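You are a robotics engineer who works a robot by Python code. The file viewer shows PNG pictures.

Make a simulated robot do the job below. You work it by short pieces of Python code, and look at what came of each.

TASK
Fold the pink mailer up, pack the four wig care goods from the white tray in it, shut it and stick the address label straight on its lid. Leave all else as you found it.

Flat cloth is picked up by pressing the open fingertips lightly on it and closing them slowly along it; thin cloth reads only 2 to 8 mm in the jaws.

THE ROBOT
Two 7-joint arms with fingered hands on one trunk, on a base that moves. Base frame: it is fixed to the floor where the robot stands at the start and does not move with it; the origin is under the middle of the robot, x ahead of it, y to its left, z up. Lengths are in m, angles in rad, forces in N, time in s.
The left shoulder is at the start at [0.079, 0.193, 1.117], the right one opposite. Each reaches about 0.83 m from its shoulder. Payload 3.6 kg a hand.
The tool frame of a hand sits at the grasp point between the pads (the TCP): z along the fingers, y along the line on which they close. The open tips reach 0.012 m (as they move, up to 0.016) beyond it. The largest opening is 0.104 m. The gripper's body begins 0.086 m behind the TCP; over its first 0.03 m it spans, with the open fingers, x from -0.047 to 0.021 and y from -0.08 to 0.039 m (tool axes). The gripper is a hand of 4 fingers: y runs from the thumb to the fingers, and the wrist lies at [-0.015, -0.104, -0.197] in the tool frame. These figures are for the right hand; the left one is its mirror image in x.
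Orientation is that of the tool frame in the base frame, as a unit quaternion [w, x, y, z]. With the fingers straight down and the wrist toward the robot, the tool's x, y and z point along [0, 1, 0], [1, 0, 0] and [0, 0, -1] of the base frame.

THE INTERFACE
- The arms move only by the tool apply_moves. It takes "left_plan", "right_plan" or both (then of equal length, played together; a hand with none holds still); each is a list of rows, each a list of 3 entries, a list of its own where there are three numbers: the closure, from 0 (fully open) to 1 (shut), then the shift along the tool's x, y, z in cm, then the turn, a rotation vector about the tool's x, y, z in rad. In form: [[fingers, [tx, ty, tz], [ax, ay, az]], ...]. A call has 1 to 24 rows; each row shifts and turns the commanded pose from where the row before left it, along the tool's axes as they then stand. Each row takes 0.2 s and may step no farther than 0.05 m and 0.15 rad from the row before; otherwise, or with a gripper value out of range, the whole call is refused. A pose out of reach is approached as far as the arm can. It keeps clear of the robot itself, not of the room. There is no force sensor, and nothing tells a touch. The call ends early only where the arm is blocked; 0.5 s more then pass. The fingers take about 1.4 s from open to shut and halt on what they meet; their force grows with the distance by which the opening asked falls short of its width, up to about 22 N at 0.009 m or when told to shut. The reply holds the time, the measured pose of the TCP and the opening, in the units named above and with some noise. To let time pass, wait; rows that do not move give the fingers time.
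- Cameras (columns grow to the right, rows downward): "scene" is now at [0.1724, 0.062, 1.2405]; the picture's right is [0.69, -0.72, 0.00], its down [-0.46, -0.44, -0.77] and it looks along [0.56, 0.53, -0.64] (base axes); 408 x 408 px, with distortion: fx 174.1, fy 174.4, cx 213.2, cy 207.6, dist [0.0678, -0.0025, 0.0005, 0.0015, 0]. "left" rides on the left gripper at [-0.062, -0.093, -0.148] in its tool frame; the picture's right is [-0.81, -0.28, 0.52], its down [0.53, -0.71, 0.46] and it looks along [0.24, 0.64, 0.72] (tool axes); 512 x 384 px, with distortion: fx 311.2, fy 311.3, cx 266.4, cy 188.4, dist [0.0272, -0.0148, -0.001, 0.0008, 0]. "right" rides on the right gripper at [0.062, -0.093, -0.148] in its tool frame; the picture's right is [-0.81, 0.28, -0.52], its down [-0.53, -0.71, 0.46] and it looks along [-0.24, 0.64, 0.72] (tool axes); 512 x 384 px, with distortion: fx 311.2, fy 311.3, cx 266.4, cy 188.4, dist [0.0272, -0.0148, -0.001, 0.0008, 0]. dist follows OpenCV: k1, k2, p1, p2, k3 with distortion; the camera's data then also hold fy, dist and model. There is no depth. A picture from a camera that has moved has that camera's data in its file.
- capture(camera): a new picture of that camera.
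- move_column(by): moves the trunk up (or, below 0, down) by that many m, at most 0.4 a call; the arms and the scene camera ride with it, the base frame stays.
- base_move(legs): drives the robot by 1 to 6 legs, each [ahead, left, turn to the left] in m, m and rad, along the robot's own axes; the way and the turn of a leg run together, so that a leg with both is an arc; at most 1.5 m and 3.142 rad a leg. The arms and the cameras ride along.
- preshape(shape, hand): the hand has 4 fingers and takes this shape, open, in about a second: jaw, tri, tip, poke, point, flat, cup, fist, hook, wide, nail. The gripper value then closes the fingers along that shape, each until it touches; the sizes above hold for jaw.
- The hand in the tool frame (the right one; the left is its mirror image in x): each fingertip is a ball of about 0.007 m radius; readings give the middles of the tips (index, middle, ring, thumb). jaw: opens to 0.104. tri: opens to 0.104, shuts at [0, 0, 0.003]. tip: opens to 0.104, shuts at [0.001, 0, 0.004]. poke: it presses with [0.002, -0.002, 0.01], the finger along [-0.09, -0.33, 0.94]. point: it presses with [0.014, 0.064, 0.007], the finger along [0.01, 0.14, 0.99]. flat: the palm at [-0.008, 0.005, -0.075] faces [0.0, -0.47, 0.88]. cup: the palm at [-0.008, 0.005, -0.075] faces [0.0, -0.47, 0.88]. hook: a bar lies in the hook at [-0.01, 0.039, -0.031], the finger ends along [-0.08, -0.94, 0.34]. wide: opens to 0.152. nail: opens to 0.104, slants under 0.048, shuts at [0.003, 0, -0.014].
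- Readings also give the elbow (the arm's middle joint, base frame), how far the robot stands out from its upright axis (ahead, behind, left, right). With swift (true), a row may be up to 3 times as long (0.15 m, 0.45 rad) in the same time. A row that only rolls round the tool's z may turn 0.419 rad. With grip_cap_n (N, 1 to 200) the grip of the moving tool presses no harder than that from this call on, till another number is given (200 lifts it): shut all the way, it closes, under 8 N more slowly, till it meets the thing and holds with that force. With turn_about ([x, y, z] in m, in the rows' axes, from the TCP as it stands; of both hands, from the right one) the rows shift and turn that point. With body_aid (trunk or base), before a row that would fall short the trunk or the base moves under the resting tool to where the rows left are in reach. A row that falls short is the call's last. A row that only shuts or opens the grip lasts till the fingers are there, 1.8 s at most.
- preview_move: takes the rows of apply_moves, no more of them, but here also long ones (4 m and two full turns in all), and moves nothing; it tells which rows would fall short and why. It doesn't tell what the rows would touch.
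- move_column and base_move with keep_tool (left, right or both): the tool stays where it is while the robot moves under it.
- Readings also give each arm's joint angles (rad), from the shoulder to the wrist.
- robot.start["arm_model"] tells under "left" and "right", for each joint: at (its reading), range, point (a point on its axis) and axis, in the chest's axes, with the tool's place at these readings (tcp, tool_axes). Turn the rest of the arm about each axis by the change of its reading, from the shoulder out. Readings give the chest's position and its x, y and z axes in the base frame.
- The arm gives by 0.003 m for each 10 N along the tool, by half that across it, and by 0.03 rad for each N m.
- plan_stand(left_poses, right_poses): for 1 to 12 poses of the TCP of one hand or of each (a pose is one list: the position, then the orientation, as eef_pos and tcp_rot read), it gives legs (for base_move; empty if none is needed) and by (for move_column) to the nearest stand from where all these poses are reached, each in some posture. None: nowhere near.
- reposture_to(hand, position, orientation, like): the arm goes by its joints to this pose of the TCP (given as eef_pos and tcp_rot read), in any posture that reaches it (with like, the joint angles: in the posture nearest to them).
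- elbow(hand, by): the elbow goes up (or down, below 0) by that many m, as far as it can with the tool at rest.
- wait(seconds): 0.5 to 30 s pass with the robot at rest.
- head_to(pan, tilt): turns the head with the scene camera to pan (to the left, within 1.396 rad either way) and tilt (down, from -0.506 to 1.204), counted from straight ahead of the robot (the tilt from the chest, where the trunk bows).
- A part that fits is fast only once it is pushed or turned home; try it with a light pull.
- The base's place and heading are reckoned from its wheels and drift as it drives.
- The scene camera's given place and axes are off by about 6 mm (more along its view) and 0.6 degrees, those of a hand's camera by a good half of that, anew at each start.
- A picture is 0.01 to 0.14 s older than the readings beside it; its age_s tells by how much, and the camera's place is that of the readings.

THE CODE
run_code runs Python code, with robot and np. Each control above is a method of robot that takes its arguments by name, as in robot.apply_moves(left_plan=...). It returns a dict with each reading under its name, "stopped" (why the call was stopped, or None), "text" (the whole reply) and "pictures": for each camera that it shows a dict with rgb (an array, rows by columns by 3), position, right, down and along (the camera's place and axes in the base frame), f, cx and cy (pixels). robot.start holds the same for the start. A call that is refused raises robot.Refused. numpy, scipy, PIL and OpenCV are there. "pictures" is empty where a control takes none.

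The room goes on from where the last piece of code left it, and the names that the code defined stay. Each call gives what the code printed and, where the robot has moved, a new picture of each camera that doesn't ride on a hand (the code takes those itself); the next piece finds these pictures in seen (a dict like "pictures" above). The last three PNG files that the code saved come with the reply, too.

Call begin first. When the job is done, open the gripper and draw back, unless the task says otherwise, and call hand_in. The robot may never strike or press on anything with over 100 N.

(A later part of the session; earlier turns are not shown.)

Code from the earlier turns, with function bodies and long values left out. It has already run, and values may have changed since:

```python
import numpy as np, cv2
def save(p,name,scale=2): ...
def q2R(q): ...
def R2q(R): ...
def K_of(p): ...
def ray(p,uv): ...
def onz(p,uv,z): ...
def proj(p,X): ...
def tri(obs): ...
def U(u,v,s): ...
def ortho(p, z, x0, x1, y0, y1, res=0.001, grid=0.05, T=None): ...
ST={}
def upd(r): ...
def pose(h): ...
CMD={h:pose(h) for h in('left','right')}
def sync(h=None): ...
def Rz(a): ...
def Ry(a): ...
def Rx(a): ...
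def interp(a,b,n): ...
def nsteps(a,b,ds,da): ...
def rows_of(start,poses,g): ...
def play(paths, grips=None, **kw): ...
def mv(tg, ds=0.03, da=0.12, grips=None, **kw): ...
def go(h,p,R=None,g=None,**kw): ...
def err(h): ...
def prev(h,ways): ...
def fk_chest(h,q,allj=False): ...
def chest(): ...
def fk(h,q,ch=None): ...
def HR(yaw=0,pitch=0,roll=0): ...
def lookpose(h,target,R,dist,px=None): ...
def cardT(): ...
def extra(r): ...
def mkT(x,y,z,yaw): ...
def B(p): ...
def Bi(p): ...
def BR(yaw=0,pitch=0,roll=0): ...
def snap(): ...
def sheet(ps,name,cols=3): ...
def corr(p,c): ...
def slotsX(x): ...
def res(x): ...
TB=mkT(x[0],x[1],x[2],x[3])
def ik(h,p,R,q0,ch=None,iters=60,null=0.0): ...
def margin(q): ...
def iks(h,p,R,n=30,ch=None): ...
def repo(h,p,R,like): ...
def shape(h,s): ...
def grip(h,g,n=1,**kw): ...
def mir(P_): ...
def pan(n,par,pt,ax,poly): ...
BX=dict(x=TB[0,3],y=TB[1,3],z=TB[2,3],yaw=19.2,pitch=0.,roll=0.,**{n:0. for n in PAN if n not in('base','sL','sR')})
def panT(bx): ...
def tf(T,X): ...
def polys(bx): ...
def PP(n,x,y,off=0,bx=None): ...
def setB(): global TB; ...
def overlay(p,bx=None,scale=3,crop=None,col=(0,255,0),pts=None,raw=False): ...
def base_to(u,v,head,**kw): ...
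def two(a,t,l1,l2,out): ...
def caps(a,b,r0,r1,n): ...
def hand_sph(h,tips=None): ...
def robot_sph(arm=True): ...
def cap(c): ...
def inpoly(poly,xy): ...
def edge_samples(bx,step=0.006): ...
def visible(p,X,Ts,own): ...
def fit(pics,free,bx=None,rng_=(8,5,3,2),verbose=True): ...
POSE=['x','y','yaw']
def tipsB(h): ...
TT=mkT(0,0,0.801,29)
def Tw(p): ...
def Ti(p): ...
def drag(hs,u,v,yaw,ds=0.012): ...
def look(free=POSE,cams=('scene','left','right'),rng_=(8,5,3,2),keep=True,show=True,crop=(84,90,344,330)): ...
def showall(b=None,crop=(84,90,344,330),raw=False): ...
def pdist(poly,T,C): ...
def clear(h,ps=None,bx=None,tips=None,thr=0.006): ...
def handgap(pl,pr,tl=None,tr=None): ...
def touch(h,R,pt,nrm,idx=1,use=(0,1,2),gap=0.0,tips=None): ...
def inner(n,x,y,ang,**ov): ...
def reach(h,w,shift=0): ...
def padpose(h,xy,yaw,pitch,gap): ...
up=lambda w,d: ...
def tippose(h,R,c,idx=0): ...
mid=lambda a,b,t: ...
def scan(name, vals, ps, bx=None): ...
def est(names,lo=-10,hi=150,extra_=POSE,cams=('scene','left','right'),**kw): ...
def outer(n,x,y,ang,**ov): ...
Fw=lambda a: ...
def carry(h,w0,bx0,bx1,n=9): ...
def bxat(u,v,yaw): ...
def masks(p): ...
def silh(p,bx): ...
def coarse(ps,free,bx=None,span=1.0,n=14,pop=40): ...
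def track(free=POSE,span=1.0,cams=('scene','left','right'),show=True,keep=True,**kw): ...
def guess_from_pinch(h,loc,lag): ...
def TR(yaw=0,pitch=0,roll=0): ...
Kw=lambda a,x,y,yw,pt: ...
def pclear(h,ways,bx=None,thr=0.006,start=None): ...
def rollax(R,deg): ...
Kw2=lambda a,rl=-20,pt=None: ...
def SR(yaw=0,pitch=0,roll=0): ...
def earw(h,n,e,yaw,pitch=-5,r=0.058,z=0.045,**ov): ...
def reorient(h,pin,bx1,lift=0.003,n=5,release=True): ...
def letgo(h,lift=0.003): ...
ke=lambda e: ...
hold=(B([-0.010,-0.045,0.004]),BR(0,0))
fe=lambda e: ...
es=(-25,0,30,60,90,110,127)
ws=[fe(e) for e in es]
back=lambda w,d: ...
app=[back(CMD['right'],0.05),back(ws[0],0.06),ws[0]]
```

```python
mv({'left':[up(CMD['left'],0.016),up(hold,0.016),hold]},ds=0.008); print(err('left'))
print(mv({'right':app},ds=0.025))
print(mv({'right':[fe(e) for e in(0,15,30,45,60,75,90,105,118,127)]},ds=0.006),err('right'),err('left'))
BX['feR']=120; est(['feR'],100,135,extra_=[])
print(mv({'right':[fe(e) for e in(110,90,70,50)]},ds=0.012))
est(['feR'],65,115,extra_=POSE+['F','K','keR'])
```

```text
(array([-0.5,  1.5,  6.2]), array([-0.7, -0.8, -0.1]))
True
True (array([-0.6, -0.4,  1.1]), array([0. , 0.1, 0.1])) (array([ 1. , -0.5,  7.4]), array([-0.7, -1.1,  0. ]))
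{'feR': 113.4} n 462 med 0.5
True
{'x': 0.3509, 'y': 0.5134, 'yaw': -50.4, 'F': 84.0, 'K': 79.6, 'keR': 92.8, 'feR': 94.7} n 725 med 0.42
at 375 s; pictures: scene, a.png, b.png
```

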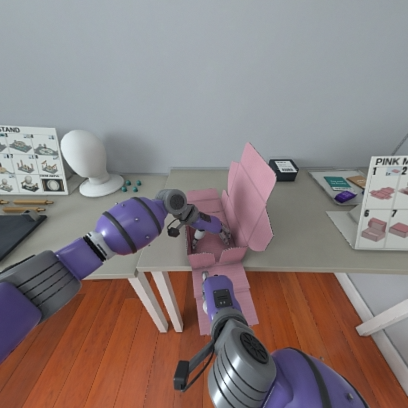

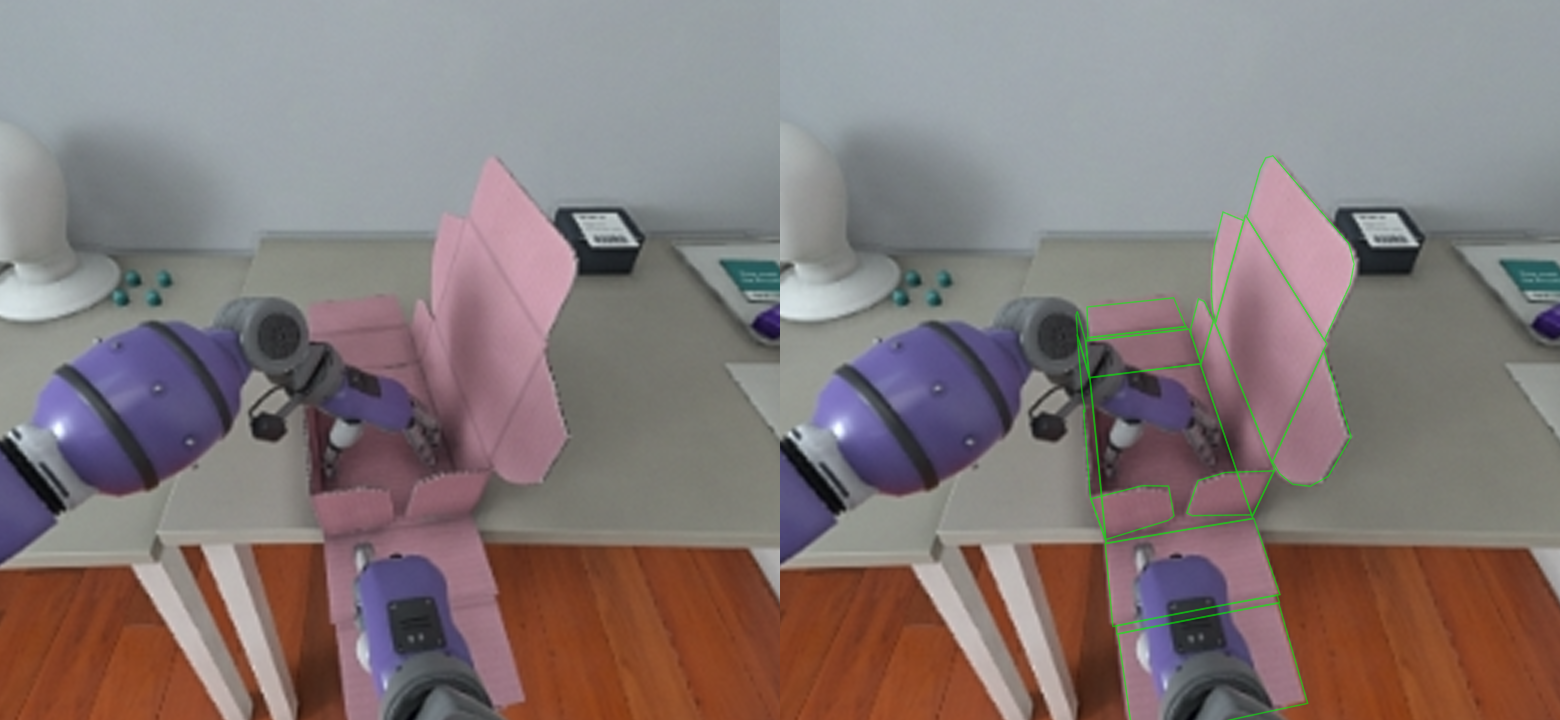

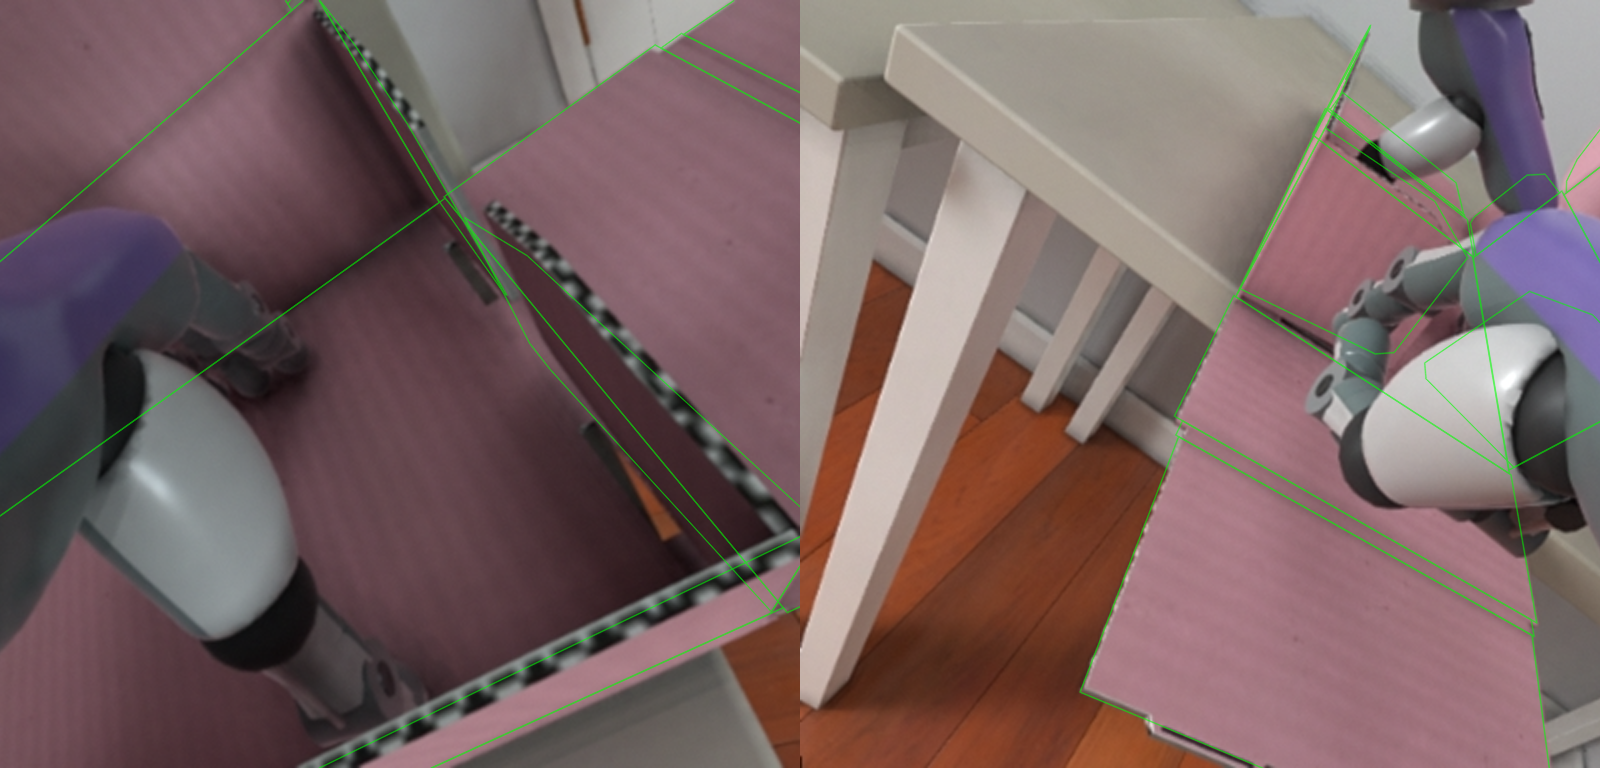

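```python
BX.update(keR=90,feR=90)
def sidew(h,n,o,i,x,r,R,idx=0,use=(0,),tips=None):
    s=1 if n=='L' else -1
    return touch(h,R,*outer('i'+n,x,s*(0.213+r),i,**{'o'+n:o}),idx=idx,use=use,tips=tips)
specA=[(-12,0,0.066,35,50),(0,0,0.066,35,50),(15,6,0.066,35,48),(30,10,0.064,32,45),(50,12,0.060,28,40),(70,14,0.058,25,35),(90,16,0.058,22,30)]
ws=[sidew('right','R',o,i,0.0,r,SR(yw,pt)) for o,i,r,yw,pt in specA]
for s,w in zip(specA,ws):
    b=dict(BX,oR=max(s[0],0),iR=s[1]); print(s[0],reach('right',w),np.round(Ti(w[0]),3),clear('right',w,b,thr=0.012),handgap(CMD['left'],w),clear('left',up(CMD['left'],0.007),b,thr=0.015))
app=[(CMD['right'][0]+TB[:3,:3]@[0.13,-0.06,0.0],SR(25,25)),(ws[0][0]+TB[:3,:3]@[0.06,-0.03,0.085],SR(35,40)),(ws[0][0]+TB[:3,:3]@[0.06,-0.04,0.0],ws[0][1]),(ws[0][0]+TB[:3,:3]@[0.0,-0.03,0.0],ws[0][1]),ws[0]]
print(pclear('right',app,thr=0.012),[reach('right',w) for w in app])
print(prev('right',app+ws))
```

```text
-12 0.443 [ 0.269  0.191 -0.087] {'iR': ('f0', 11)} ('f0', 'f0', 219) {'base': ('f1', 0), 'F': ('th', 10), 'table': ('f1', 3)}
0 0.411 [ 0.264  0.19  -0.055] {'iR': ('f0', -7)} ('f0', 'f0', 219) {'base': ('f1', 0), 'F': ('th', 10), 'table': ('f1', 3)}
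15 0.358 [ 0.266  0.189 -0.007] {'iR': ('f0', -3)} ('cam', 'f0', 200) {'base': ('f1', 0), 'F': ('th', 10), 'table': ('f1', 3)}
30 0.308 [0.281 0.192 0.036] {'iR': ('f0', 1)} ('cam', 'f0', 167) {'base': ('f1', 0), 'F': ('th', 10), 'table': ('f1', 3)}
50 0.262 [0.313 0.199 0.078] {'iR': ('f0', 3)} ('cam', 'f0', 126) {'base': ('f1', 0), 'F': ('th', 10), 'table': ('f1', 3)}
70 0.25 [0.355 0.207 0.106] {'iR': ('f0', 3)} ('cam', 'f0', 93) {'base': ('f1', 0), 'F': ('th', 10), 'table': ('f1', 3)}
90 0.271 [0.402 0.217 0.117] {'iR': ('f0', 3)} ('palm', 'f0', 59) {'base': ('f1', 0), 'F': ('th', 10), 'iR': ('cam', 11), 'table': ('f1', 3)}
{'iR': ('f0', 5, 2)} [0.264, 0.337, 0.45, 0.438, 0.443]
every row is in reach
right fingertips at the last pose, as now bent (base frame): [[0.26, 0.439, 0.949], [0.239, 0.349, 0.964], [0.249, 0.337, 0.967], [0.237, 0.405, 0.956]]
at 377 s; pictures: scene
```

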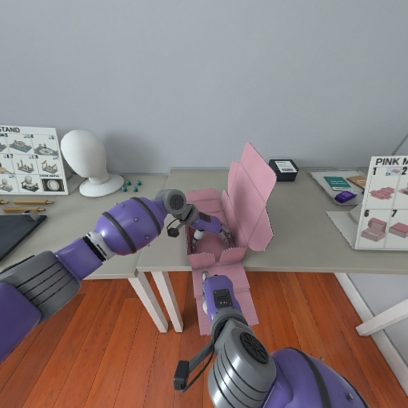

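```python
ws[0]=sidew('right','R',-16,0,0.0,0.066,SR(35,50))
app=[app[0],(ws[0][0]+TB[:3,:3]@[0.085,-0.04,0.095],SR(35,40)),(ws[0][0]+TB[:3,:3]@[0.085,-0.05,0.0],ws[0][1]),(ws[0][0]+TB[:3,:3]@[0.0,-0.03,0.0],ws[0][1]),ws[0]]
print(pclear('right',app,thr=0.015)); s=prev('right',app+ws); print(s[:200]); assert s.startswith('every')
print(mv({'right':app},ds=0.025))
print(mv({'right':ws[1:5]},ds=0.008),err('right'),err('left'))
BX.update(oR=50,iR=10); track(['oR','iR'],0.5)
```

```text
{'iR': ('f0', 14, 2)}
every row is in reach
right fingertips at the last pose, as now bent (base frame): [[0.26, 0.439, 0.949], [0.238, 0.349, 0.964], [0.249, 0.337, 0.967], [0.237, 0.405, 0.956]]
True
True (array([-1.1, -0.4,  0.6]), array([-0.2, -0. ,  0.3])) (array([ 0.9, -0.6,  7.5]), array([-0.7, -1.1, -0.2]))
{'oR': 47.2, 'iR': 16.3} n 610 med 0.5
at 391 s; pictures: scene, a.png, b.png
```

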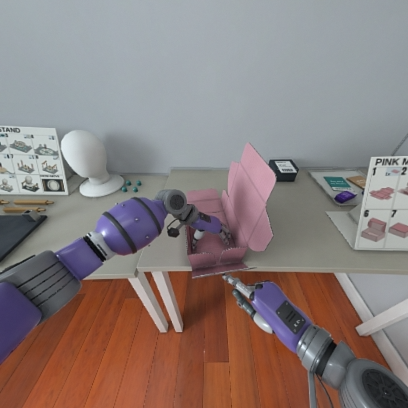

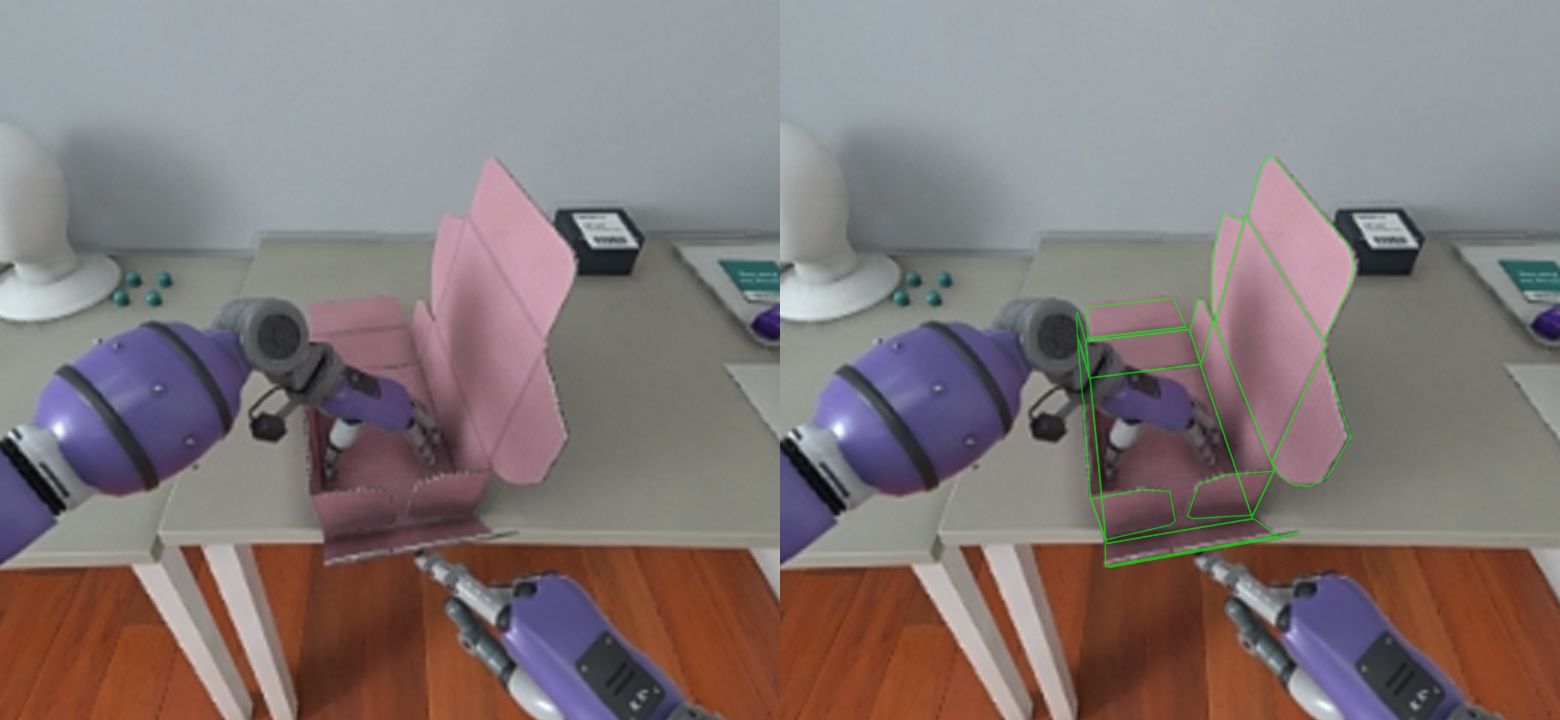

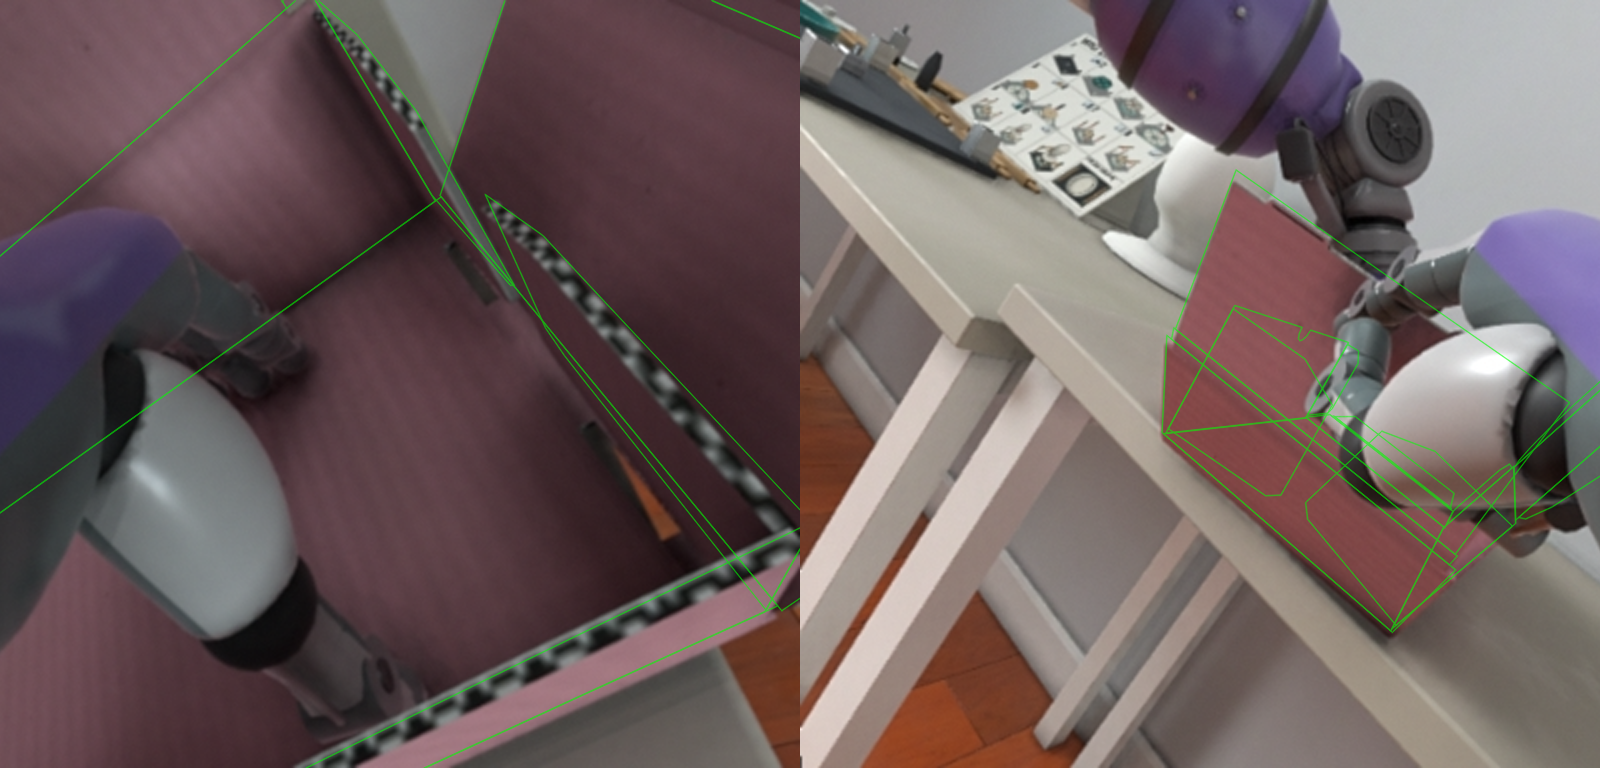

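```python
print(mv({'right':ws[5:7]},ds=0.007),err('right'),err('left'))
BX.update(oR=88,iR=20); look(['oR','iR'],rng_=(6,4,3,2))
```

```text
True (array([-1.4,  1.6,  0.4]), array([ 0.2, -0.1,  0. ])) (array([ 0.9, -1.5,  6.6]), array([-1. , -1. , -0.1]))
{'oR': 89.0, 'iR': 19.0} n 518 med 0.5
at 397 s; pictures: scene, a.png, b.png
```

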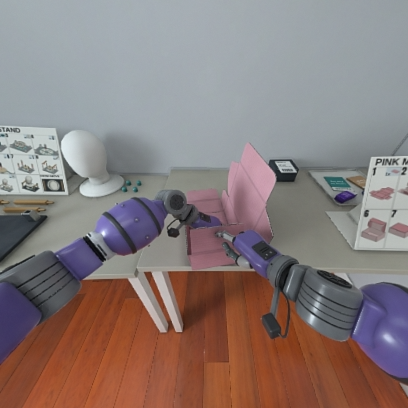

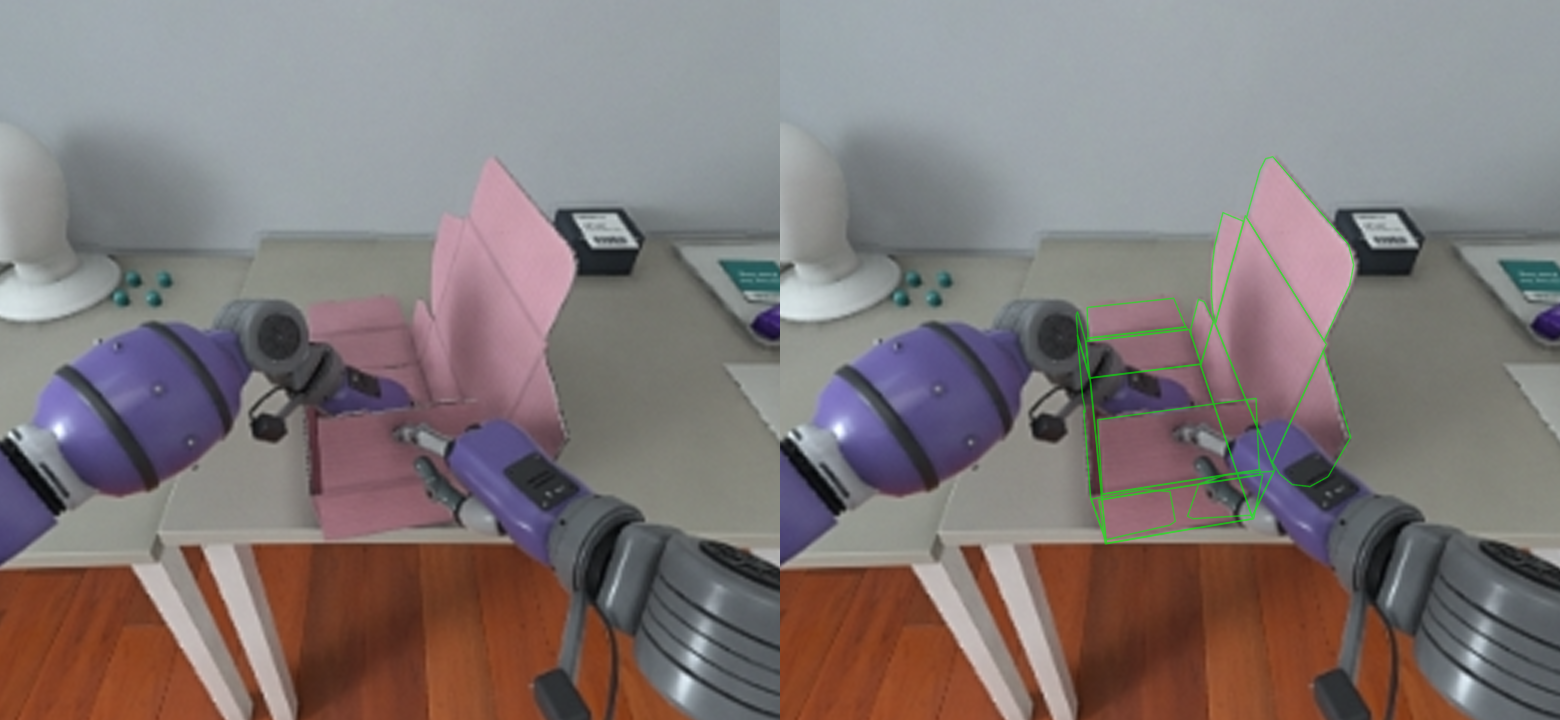

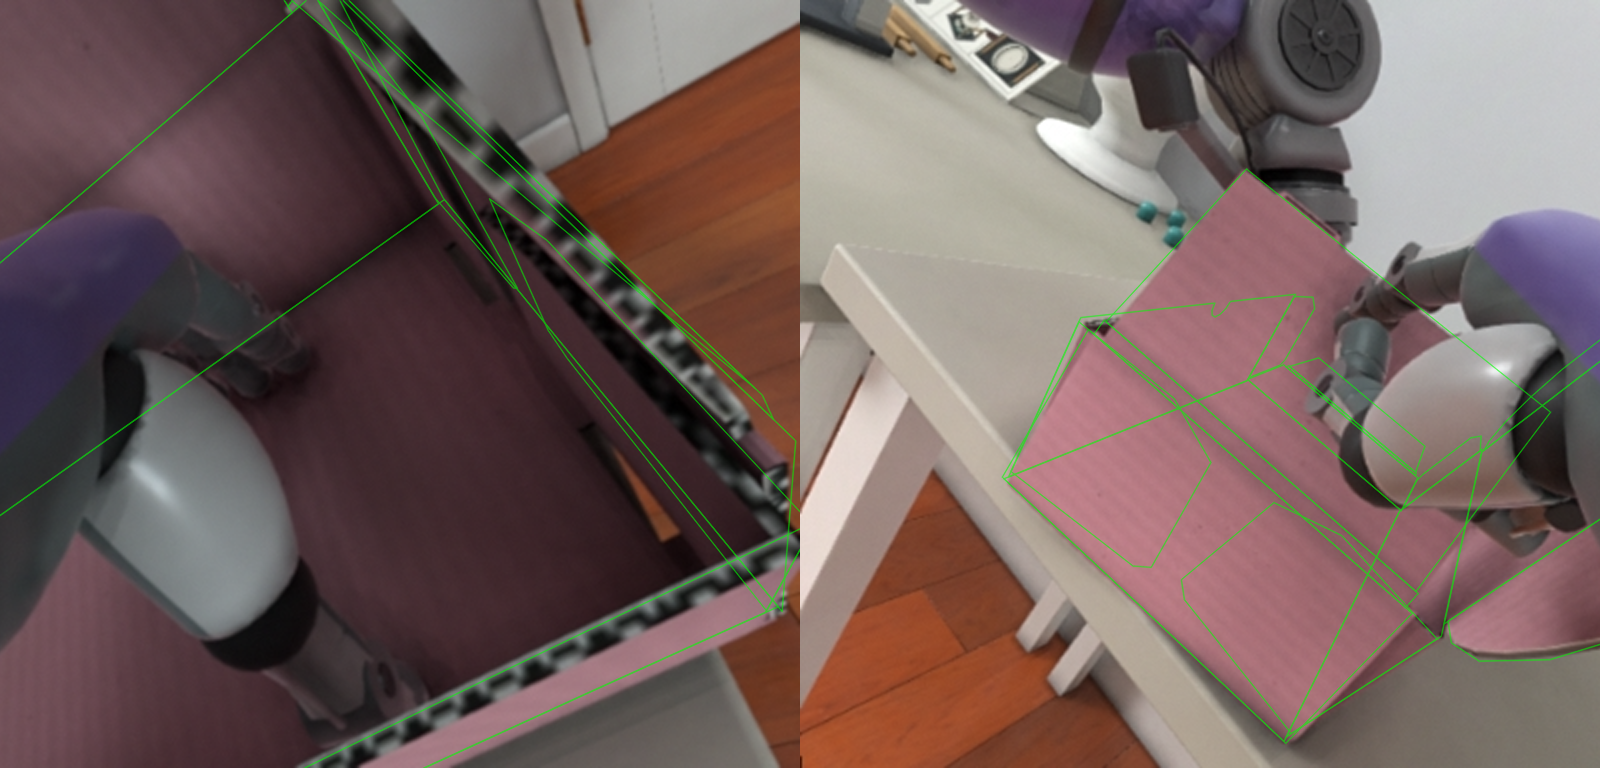

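```python
print(mv({'right':[ws[5],ws[4],(ws[4][0]+TB[:3,:3]@[0.13,-0.03,0.02],SR(30,30))]},ds=0.02))
mv({'left':[(CMD['left'][0]+TB[:3,:3]@[0.005,0,0.02],None),(CMD['left'][0]+TB[:3,:3]@[0.0,0.03,0.13],None)]})
go('right',Tw([0.27,-0.05,0.13]),TR(35,20))
shape('right','jaw')
base_to(-0.03,0.27,17)
upd(robot.head_to(pan=0.2,tilt=0.75))
BX.update(oR=58,iR=0); track(POSE+['oR'],0.5,show=False); look(POSE+['oR','iR','K','F'],rng_=(4,3,2)); print(Ti(B([0,0,0])),BX['yaw']-29)
```

```text
True
None [] [-0.03389327  0.27032524  0.        ] 16.443888720254627
{'x': 0.353, 'y': 0.4623, 'yaw': -42.9, 'oR': 68.6} n 340 med 0.78
{'x': 0.3484, 'y': 0.4737, 'yaw': -44.2, 'oR': 76.7, 'iR': -18.0, 'K': 70.2, 'F': 94.6} n 423 med 0.79
[0.53434237 0.2454055  0.0027    ] -73.24088101070481
at 414 s; pictures: scene, a.png, b.png
```

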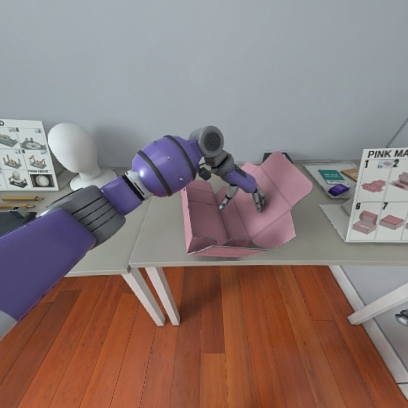

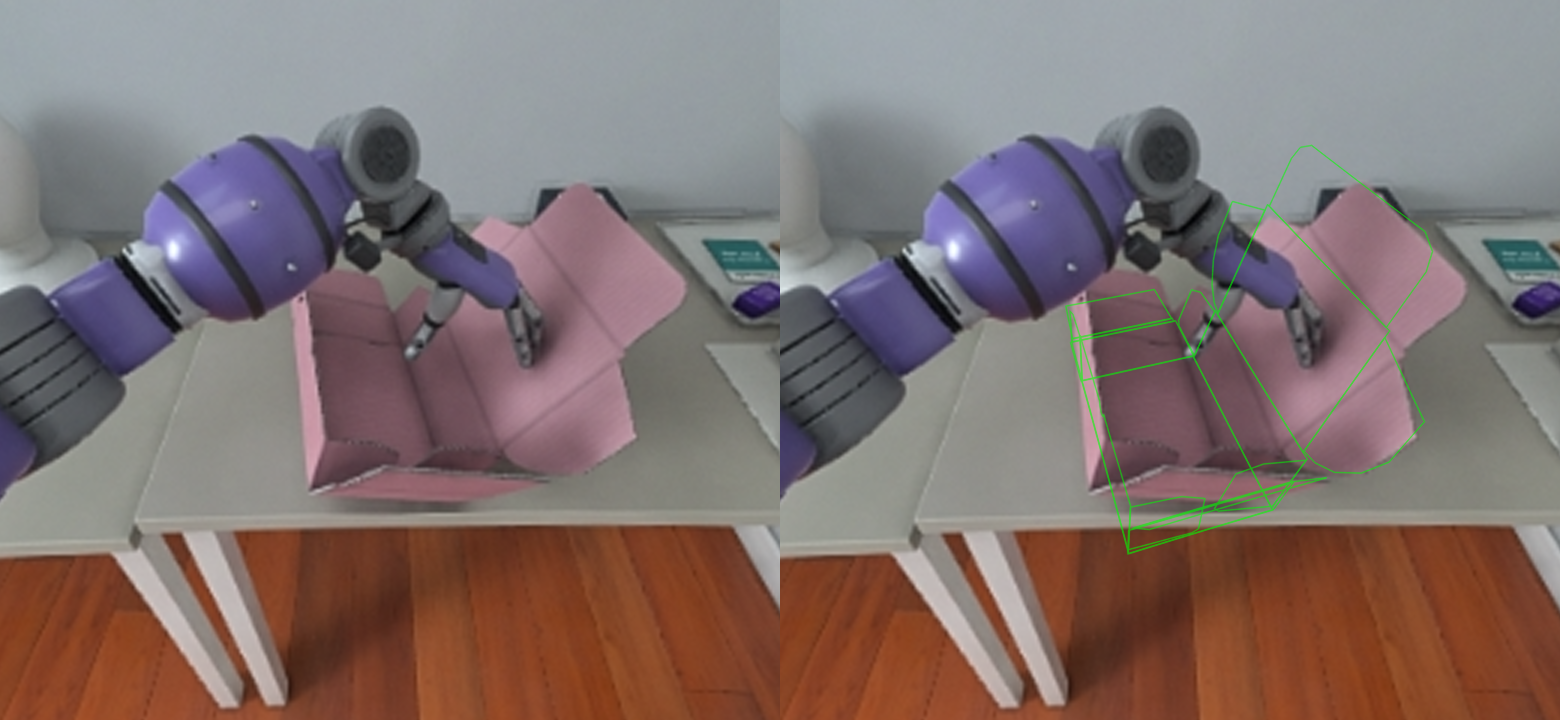

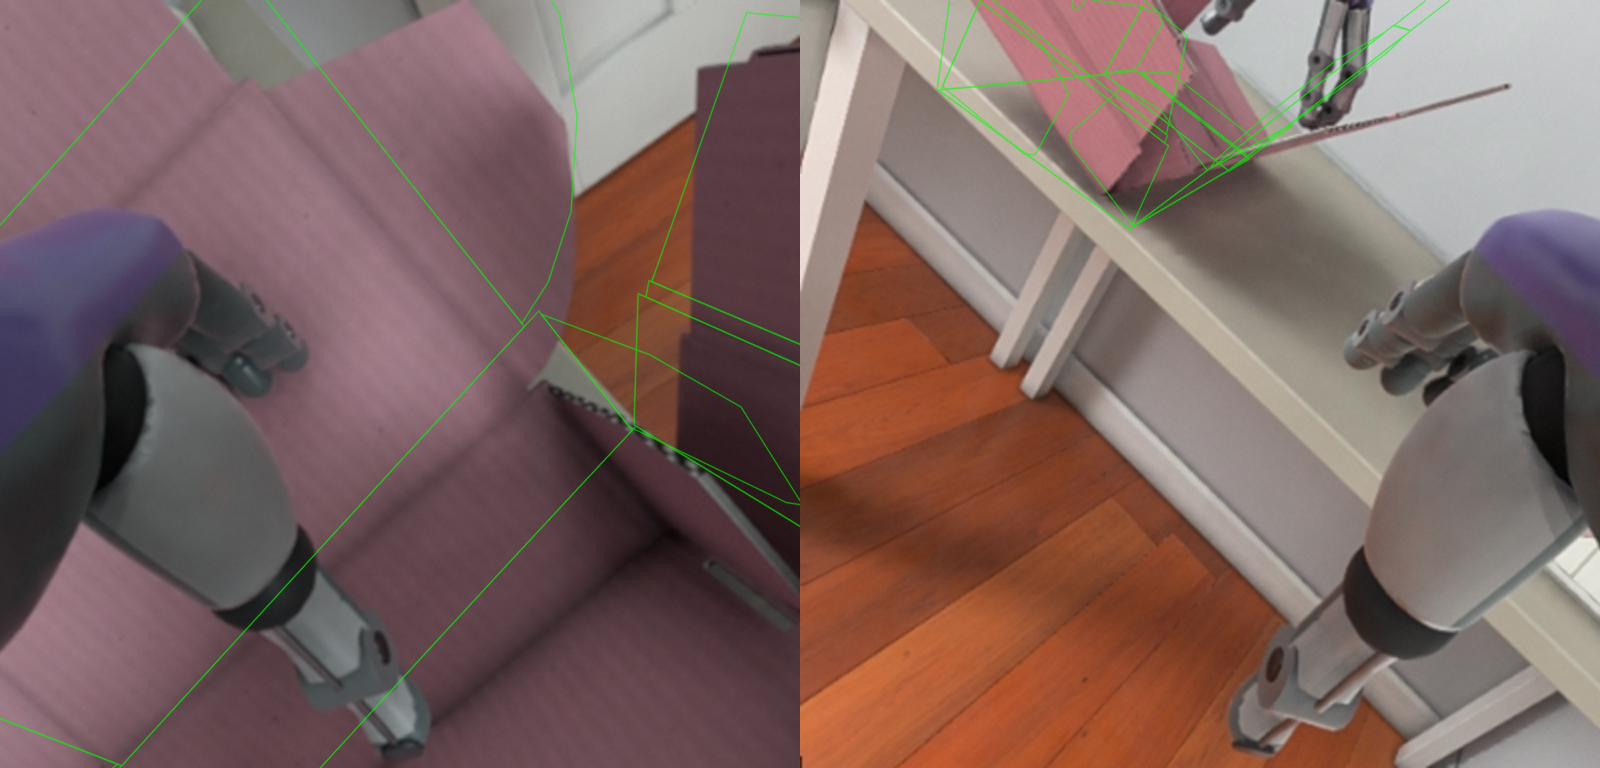

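```python
print(Ti(CMD['left'][0]))
go('left',CMD['left'][0]+TT[:3,:3]@[0,0.15,0.01],Rz(12)@CMD['left'][1],ds=0.006)
BX.update(x=0.36,y=0.50,yaw=-50,oR=58,iR=0,K=80,F=84); track(POSE+['oR'],0.8,show=False); look(POSE+['oR','iR','K','F','lid'],rng_=(4,3,2)); print(Ti(B([0,0,0])),BX['yaw']-29)
```

```text
[0.5390763  0.16024178 0.1371    ]
{'x': 0.3545, 'y': 0.5084, 'yaw': -50.7, 'oR': 60.4} n 736 med 0.54
{'x': 0.3542, 'y': 0.5095, 'yaw': -50.9, 'oR': 61.9, 'iR': -3.3, 'K': 73.1, 'F': 83.4, 'lid': 0.5} n 878 med 0.46
[0.55680404 0.27388324 0.0027    ] -79.92734735869863
at 421 s; pictures: scene, a.png, b.png
```

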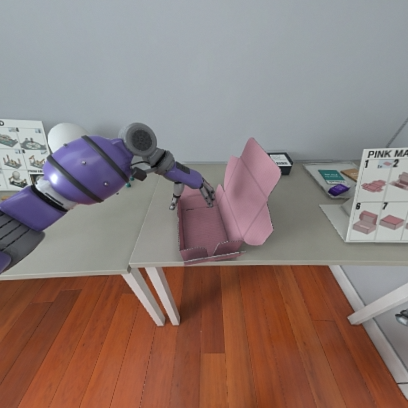

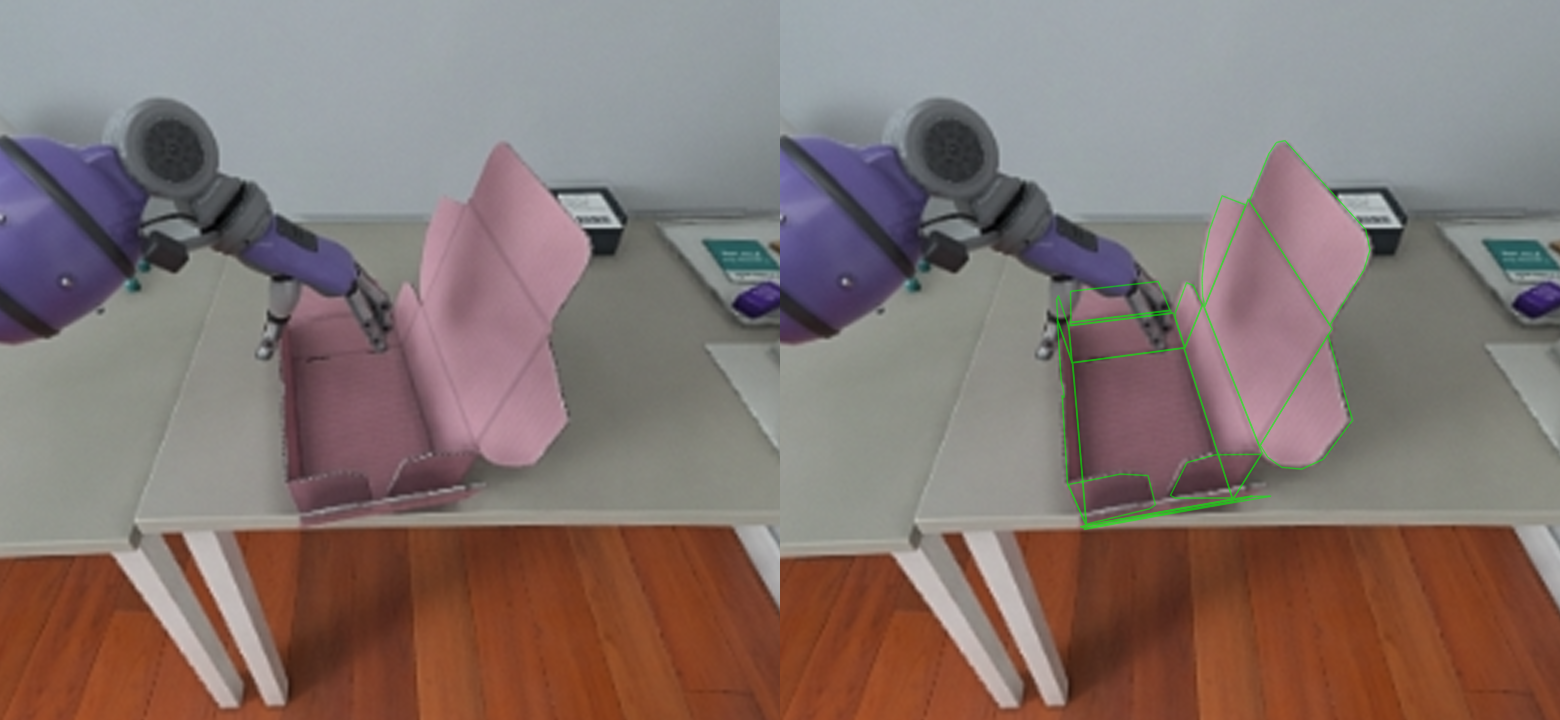

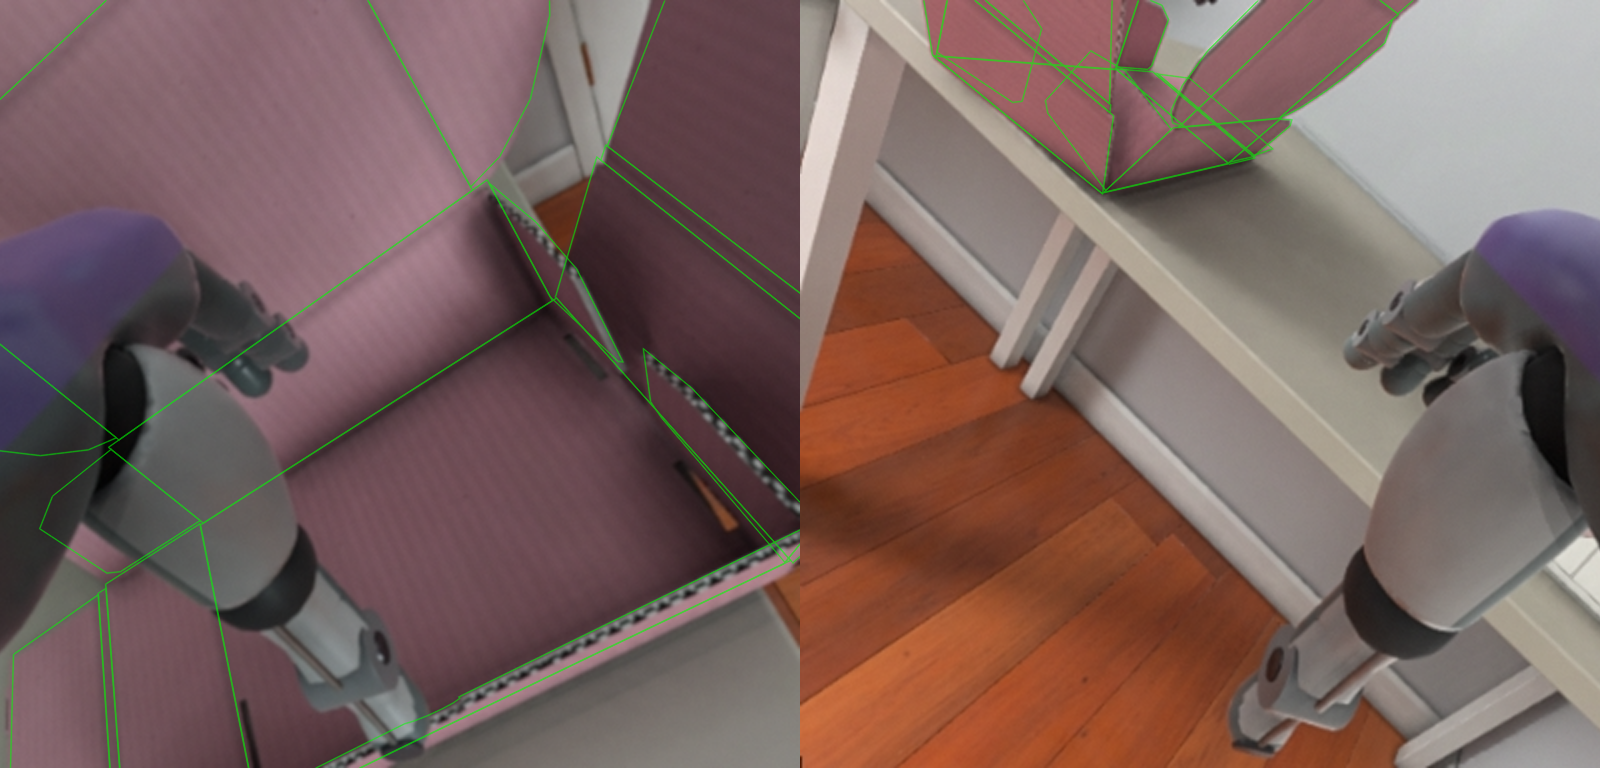

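```python
def base_to(u,v,head,**kw):
    x,y,th=ST['robot x, y, heading']; tg=Rz(29)@[u,v,0]; d=Rz(-np.degrees(th))@(tg-[x,y,0]); legs=[[float(d[0]),float(d[1]),0.0]]
    dth=np.radians(head)-th
    if abs(dth)>0.01: legs.append([0.0,0.0,float(dth)])
    if 'keep_tool' not in kw:   # check that the hands ride clear
        for h in('left','right'):
            p,R=CMD[h]; o=np.array([x,y,0]); w1=(p+tg-o,R); Rr_=Rz(np.degrees(dth)); w2=(tg+Rr_@(p-o),Rr_@R)
            c=pclear(h,[w1,w2],thr=0.02)
            if c: print('base move would bring',h,'near',c); raise RuntimeError('not clear')
    r=upd(robot.base_move(legs=legs,**kw)); sync(); print(r['stopped'],extra(r),Rz(-29)@[*ST['robot x, y, heading'][:2],0],np.degrees(ST['robot x, y, heading'][2]))
BX.update(iR=0,oR=60)
hold=(B([-0.002,0.05,0.005]),BR(8,0))
print(reach('left',hold),pclear('left',[up(hold,0.12),up(hold,0.012)],dict(BX,K=94),thr=0.012),prev('left',[up(hold,0.12),hold])[:120])
grip('right',1.0)
kp=lambda a:touch('right',SR(60,40),*outer('K',0.150,-0.02,a),use=(0,1,2,3))
ws=[kp(a) for a in(55,73,85,96)]
print([clear('right',w,dict(BX,K=max(a,73)),thr=0.012) for a,w in zip((55,73,85,96),ws)],pclear('right',ws[:1],thr=0.015),[reach('right',w) for w in ws]); print(prev('right',ws)[:200])
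```

```text
0.546 {'lid': ('f0', 5, 0), 'K': ('f0', 11, 1), 'base': ('f1', 6, 1), 'table': ('f1', 9, 1)} every row is in reach
left fingertips at the last pose, as now bent (base frame): [[0.43, 0.499, 0.805], [0.443, 0.511, 
[{}, {'K': ('f0', 1), 'lid': ('f0', -4)}, {'K': ('f0', 3), 'lid': ('f0', 3)}, {'K': ('f0', 3), 'lid': ('f0', 5)}] {} [0.574, 0.562, 0.554, 0.548]
right hand would fall short: row 1, 2, 3, 4 (row 1: joint 7 at its end (1 is at the shoulder); short by 0.384 m and 0.803 rad; another posture of the arm reaches the last pose; with body_aid the robot
at 425 s; pictures: scene
```

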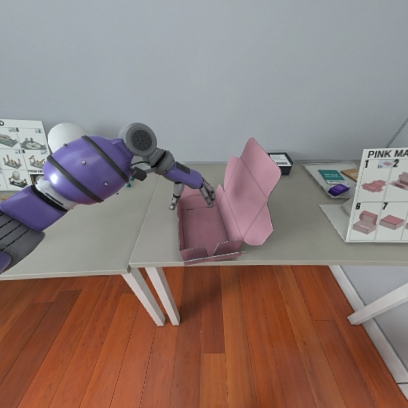

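```python
print(ST['right_joint angles'],Ti(CMD['right'][0]))
def best_like(h,w,ways=()):
    # choose the posture with most margin along a list of poses
    out=[]
    for q,m,pts in iks(h,*w,14)[:6]:
        mm=m; qq=q; cur=w; ok=True; s6=abs(q[5])
        for w2 in ways:
            for p_,R_ in interp(cur,w2,nsteps(cur,w2,0.04,0.2)):
                qq,e,_=ik(h,p_,R_,qq,iters=12); mm=min(mm,margin(qq)); s6=min(s6,abs(qq[5])); ok&=e<0.003
            cur=w2
        out.append((ok,round(mm,2),round(s6,2),np.round(q,2),np.round(Ti(pts[3]),2)))
    return sorted(out,key=lambda o:(-o[0],-(min(o[1],0.4)+0.5*min(o[2],0.6))))
w0=(Tw([0.30,-0.08,0.13]),TR(45,15))
kp=lambda a:touch('right',SR(55,28),*outer('K',0.145,-0.06,a),use=(0,1,2,3))
ws=[kp(a) for a in(50,73,85,96)]
print([clear('right',w,dict(BX,K=max(a,73)),thr=0.012) for a,w in zip((55,73,85,96),ws)])
for o in best_like('right',w0,ws): print(o)
```

```text
[-0.281, 2.557, -0.904, 2.379, -1.564, -1.274, 3.007] [ 0.19854327 -0.10468057  0.1318    ]
[{'lid': ('palm', 5)}, {'K': ('f0', -3), 'lid': ('palm', -7), 'duR': ('palm', 8)}, {'K': ('f0', 0), 'lid': ('f0', -4)}, {'K': ('f0', 3), 'lid': ('f0', 3)}]
Traceback (most recent call last):
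  File "code75", line 18, in <module>
    for o in best_like('right',w0,ws): print(o)
             ~~~~~~~~~^^^^^^^^^^^^^^^
  File "code75", line 13, in best_like
    return sorted(out,key=lambda o:(-o[0],-(min(o[1],0.4)+0.5*min(o[2],0.6))))
  File "code75", line 13, in <lambda>
    return sorted(out,key=lambda o:(-o[0],-(min(o[1],0.4)+0.5*min(o[2],0.6))))
                                    ^^^^^
TypeError: The numpy boolean negative, the `-` operator, is not supported, use the `~` operator or the logical_not function instead.
at 425 s; pictures: none, as the robot has not moved
```

```python
def best_like(h,w,ways=()):
    out=[]
    for q,m,pts in iks(h,*w,14)[:6]:
        mm=m; qq=q; cur=w; ok=True; s6=abs(q[5])
        for w2 in ways:
            for p_,R_ in interp(cur,w2,nsteps(cur,w2,0.04,0.2)):
                qq,e,_=ik(h,p_,R_,qq,iters=12); mm=min(mm,margin(qq)); s6=min(s6,abs(qq[5])); ok=ok and bool(e<0.003)
            cur=w2
        out.append((ok,round(float(mm),2),round(float(s6),2),np.round(q,2),np.round(Ti(pts[3]),2)))
    return sorted(out,key=lambda o:(not o[0],-(min(o[1],0.4)+0.5*min(o[2],0.6))))
grip('right',0.0)
kp=lambda a:touch('right',SR(55,25),*outer('lid',0.185,-0.06,0,K=a),use=(0,1,2))
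ws=[kp(a) for a in(55,73,85,97)]
print([clear('right',w,dict(BX,K=max(a,73),lid=0),thr=0.012) for a,w in zip((55,73,85,97),ws)])
for o in best_like('right',w0,ws): print(o)
```

```text
[{}, {'lid': ('f0', 3)}, {'lid': ('f0', 3)}, {'lid': ('f0', 3)}]
(True, 0.42, 0.99, array([ 0.14,  1.09,  0.32,  2.09,  1.76, -1.06, -0.78]), array([-0.08, -0.2 ,  0.25]))
(True, 0.42, 0.56, array([ 1.32,  1.65, -1.22,  2.09, -0.87,  0.56,  2.04]), array([-0.07, -0.24,  0.39]))
(True, 0.42, 0.55, array([ 1.19,  1.65, -1.1 ,  2.09,  2.29, -0.55, -1.12]), array([-0.06, -0.24,  0.4 ]))
(True, 0.42, 0.55, array([ 1.62,  1.64, -1.51,  2.09,  2.24, -0.58, -1.08]), array([-0.07, -0.24,  0.39]))
(True, 0.03, 0.39, array([ 0.11,  2.02, -0.32,  2.09,  0.23,  0.4 ,  1.07]), array([-0.  , -0.22,  0.5 ]))
(False, 0.01, 0.41, array([-0.3 ,  1.41,  0.52,  2.09, -1.1 ,  0.72,  2.21]), array([-0.08, -0.23,  0.34]))
at 430 s; pictures: scene
```

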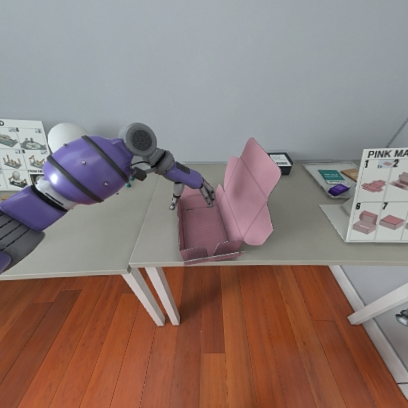

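```python
specB=[(45,0,0.058,12,45),(60,0,0.058,12,45),(75,12,0.058,10,42),(90,22,0.058,6,36),(91,45,0.058,3,28),(91,70,0.058,0,18),(91,90,0.058,0,10),(91,112,0.058,0,3),(91,132,0.060,0,-3)]
def rollw(h,n,s,x=0.0): return sidew(h,n,s[0],s[1],x,s[2],SR(s[3]*(1 if h=='right' else -1),s[4]),idx=1,use=(0,1,2))
wb=[rollw('right','R',s) for s in specB]
for s,w in zip(specB,wb):
    b=dict(BX,oR=max(s[0],60),iR=s[1],K=86); print(s[:2],reach('right',w),np.round(Bi(w[0]),3),clear('right',w,b,thr=0.012),handgap(hold,w),clear('left',up(hold,0.007),b,thr=0.015).keys())
w0=(Tw([0.28,-0.06,0.13]),TR(40,15))
bl=best_like('right',w0,ws+[ws[0],w0]+wb)
for o in bl: print(o)
```

```text
(45, 0) 0.288 [-0.002 -0.283  0.054] {} ('cam', 'f0', 200) dict_keys(['base', 'F', 'table'])
(60, 0) 0.276 [-0.002 -0.255  0.08 ] {'iR': ('f2', 3)} ('cam', 'f0', 168) dict_keys(['base', 'F', 'table'])
(75, 12) 0.276 [-0.003 -0.209  0.105] {'iR': ('f2', 3)} ('cam', 'f0', 121) dict_keys(['base', 'F', 'table'])
(90, 22) 0.299 [-0.006 -0.162  0.113] {'iR': ('f1', 3)} ('cam', 'f0', 79) dict_keys(['base', 'F', 'table'])
(91, 45) 0.318 [-0.008 -0.14   0.11 ] {'iR': ('f1', 3)} ('cam', 'f0', 64) dict_keys(['base', 'F', 'table'])
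(91, 70) 0.347 [-0.011 -0.125  0.1  ] {'iR': ('f1', 3)} ('cam', 'f0', 54) dict_keys(['base', 'F', 'table'])
(91, 90) 0.37 [-0.011 -0.119  0.088] {'iR': ('f1', 3)} ('cam', 'f0', 52) dict_keys(['base', 'F', 'table'])
(91, 112) 0.39 [-0.011 -0.12   0.071] {'iR': ('f0', 3)} ('cam', 'palm', 55) dict_keys(['base', 'F', 'table'])
(91, 132) 0.405 [-0.011 -0.125  0.057] {'iR': ('f0', 3)} ('cam', 'palm', 58) dict_keys(['base', 'F', 'table'])
(False, 0.01, 0.15, array([ 1.25,  1.73, -1.22,  2.25, -0.99,  0.39,  2.2 ]), array([-0.08, -0.23,  0.41]))
(False, 0.01, 0.14, array([ 1.62,  1.72, -1.56,  2.25,  2.05, -0.45, -0.86]), array([-0.09, -0.23,  0.4 ]))
(False, 0.01, 0.08, array([-0.2 ,  1.18,  0.51,  2.25,  1.72, -0.83, -0.65]), array([-0.11, -0.21,  0.29]))
(False, 0.01, 0.07, array([-0.34,  1.26,  0.59,  2.25, -1.37,  0.73,  2.47]), array([-0.11, -0.22,  0.32]))
(False, 0.01, 0.07, array([ 0.24,  2.03, -0.47,  2.25,  0.5 ,  0.26,  0.83]), array([-0.02, -0.22,  0.51]))
(False, 0.01, 0.07, array([ 0.18,  2.09, -0.46,  2.25, -2.41, -0.3 , -2.53]), array([-0.  , -0.22,  0.52]))
at 430 s; pictures: none, as the robot has not moved
```

```python
w0=(Tw([0.30,-0.08,0.13]),TR(45,15))
repo('right',*w0,[0.5,1.2,-0.1,2.09,1.7,-0.95,-0.7])
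s=prev('right',ws); print(s[:200]); assert s.startswith('every')
mv({'left':[(hold[0]+TB[:3,:3]@[-0.02,0,0.13],hold[1]),up(hold,0.10),up(hold,0.015)],'right':[ws[0]]*3}); go('left',*hold,ds=0.006); print(err('left'))
mv({'right':ws[1:]},ds=0.008); BX['K']=92; look(['K','lid'],rng_=(6,4,3,2),show=False)
mv({'right':[kp(88),kp(78),kp(62)]},ds=0.006); BX['K']=85; BX['lid']=0
look(POSE+['K','lid','oR'],rng_=(6,4,3,2)); print(ST['right_joint angles'])
```

```text
right None [] [0.283, 0.857, 0.365, 2.089, 1.609, -1.321, -0.756] (array([-0.3,  0.1,  1.4]), array([ 0.1, -0.2, -0.1]))
every row is in reach
right fingertips at the last pose, as now bent (base frame): [[0.344, 0.403, 0.909], [0.361, 0.406, 0.909], [0.378, 0.406, 0.913], [0.358, 0.297, 0.861]]
(array([0.5, 0.6, 4.7]), array([-0.5, -0.8, -0. ]))
{'K': 93.2, 'lid': 2.7} n 521 med 0.85
{'x': 0.3561, 'y': 0.5158, 'yaw': -52.8, 'K': 87.5, 'lid': 0.9, 'oR': 58.3} n 624 med 0.49
[1.019, 0.408, -0.335, 1.384, 1.499, -1.304, -1.136]
at 446 s; pictures: scene, a.png, b.png
```

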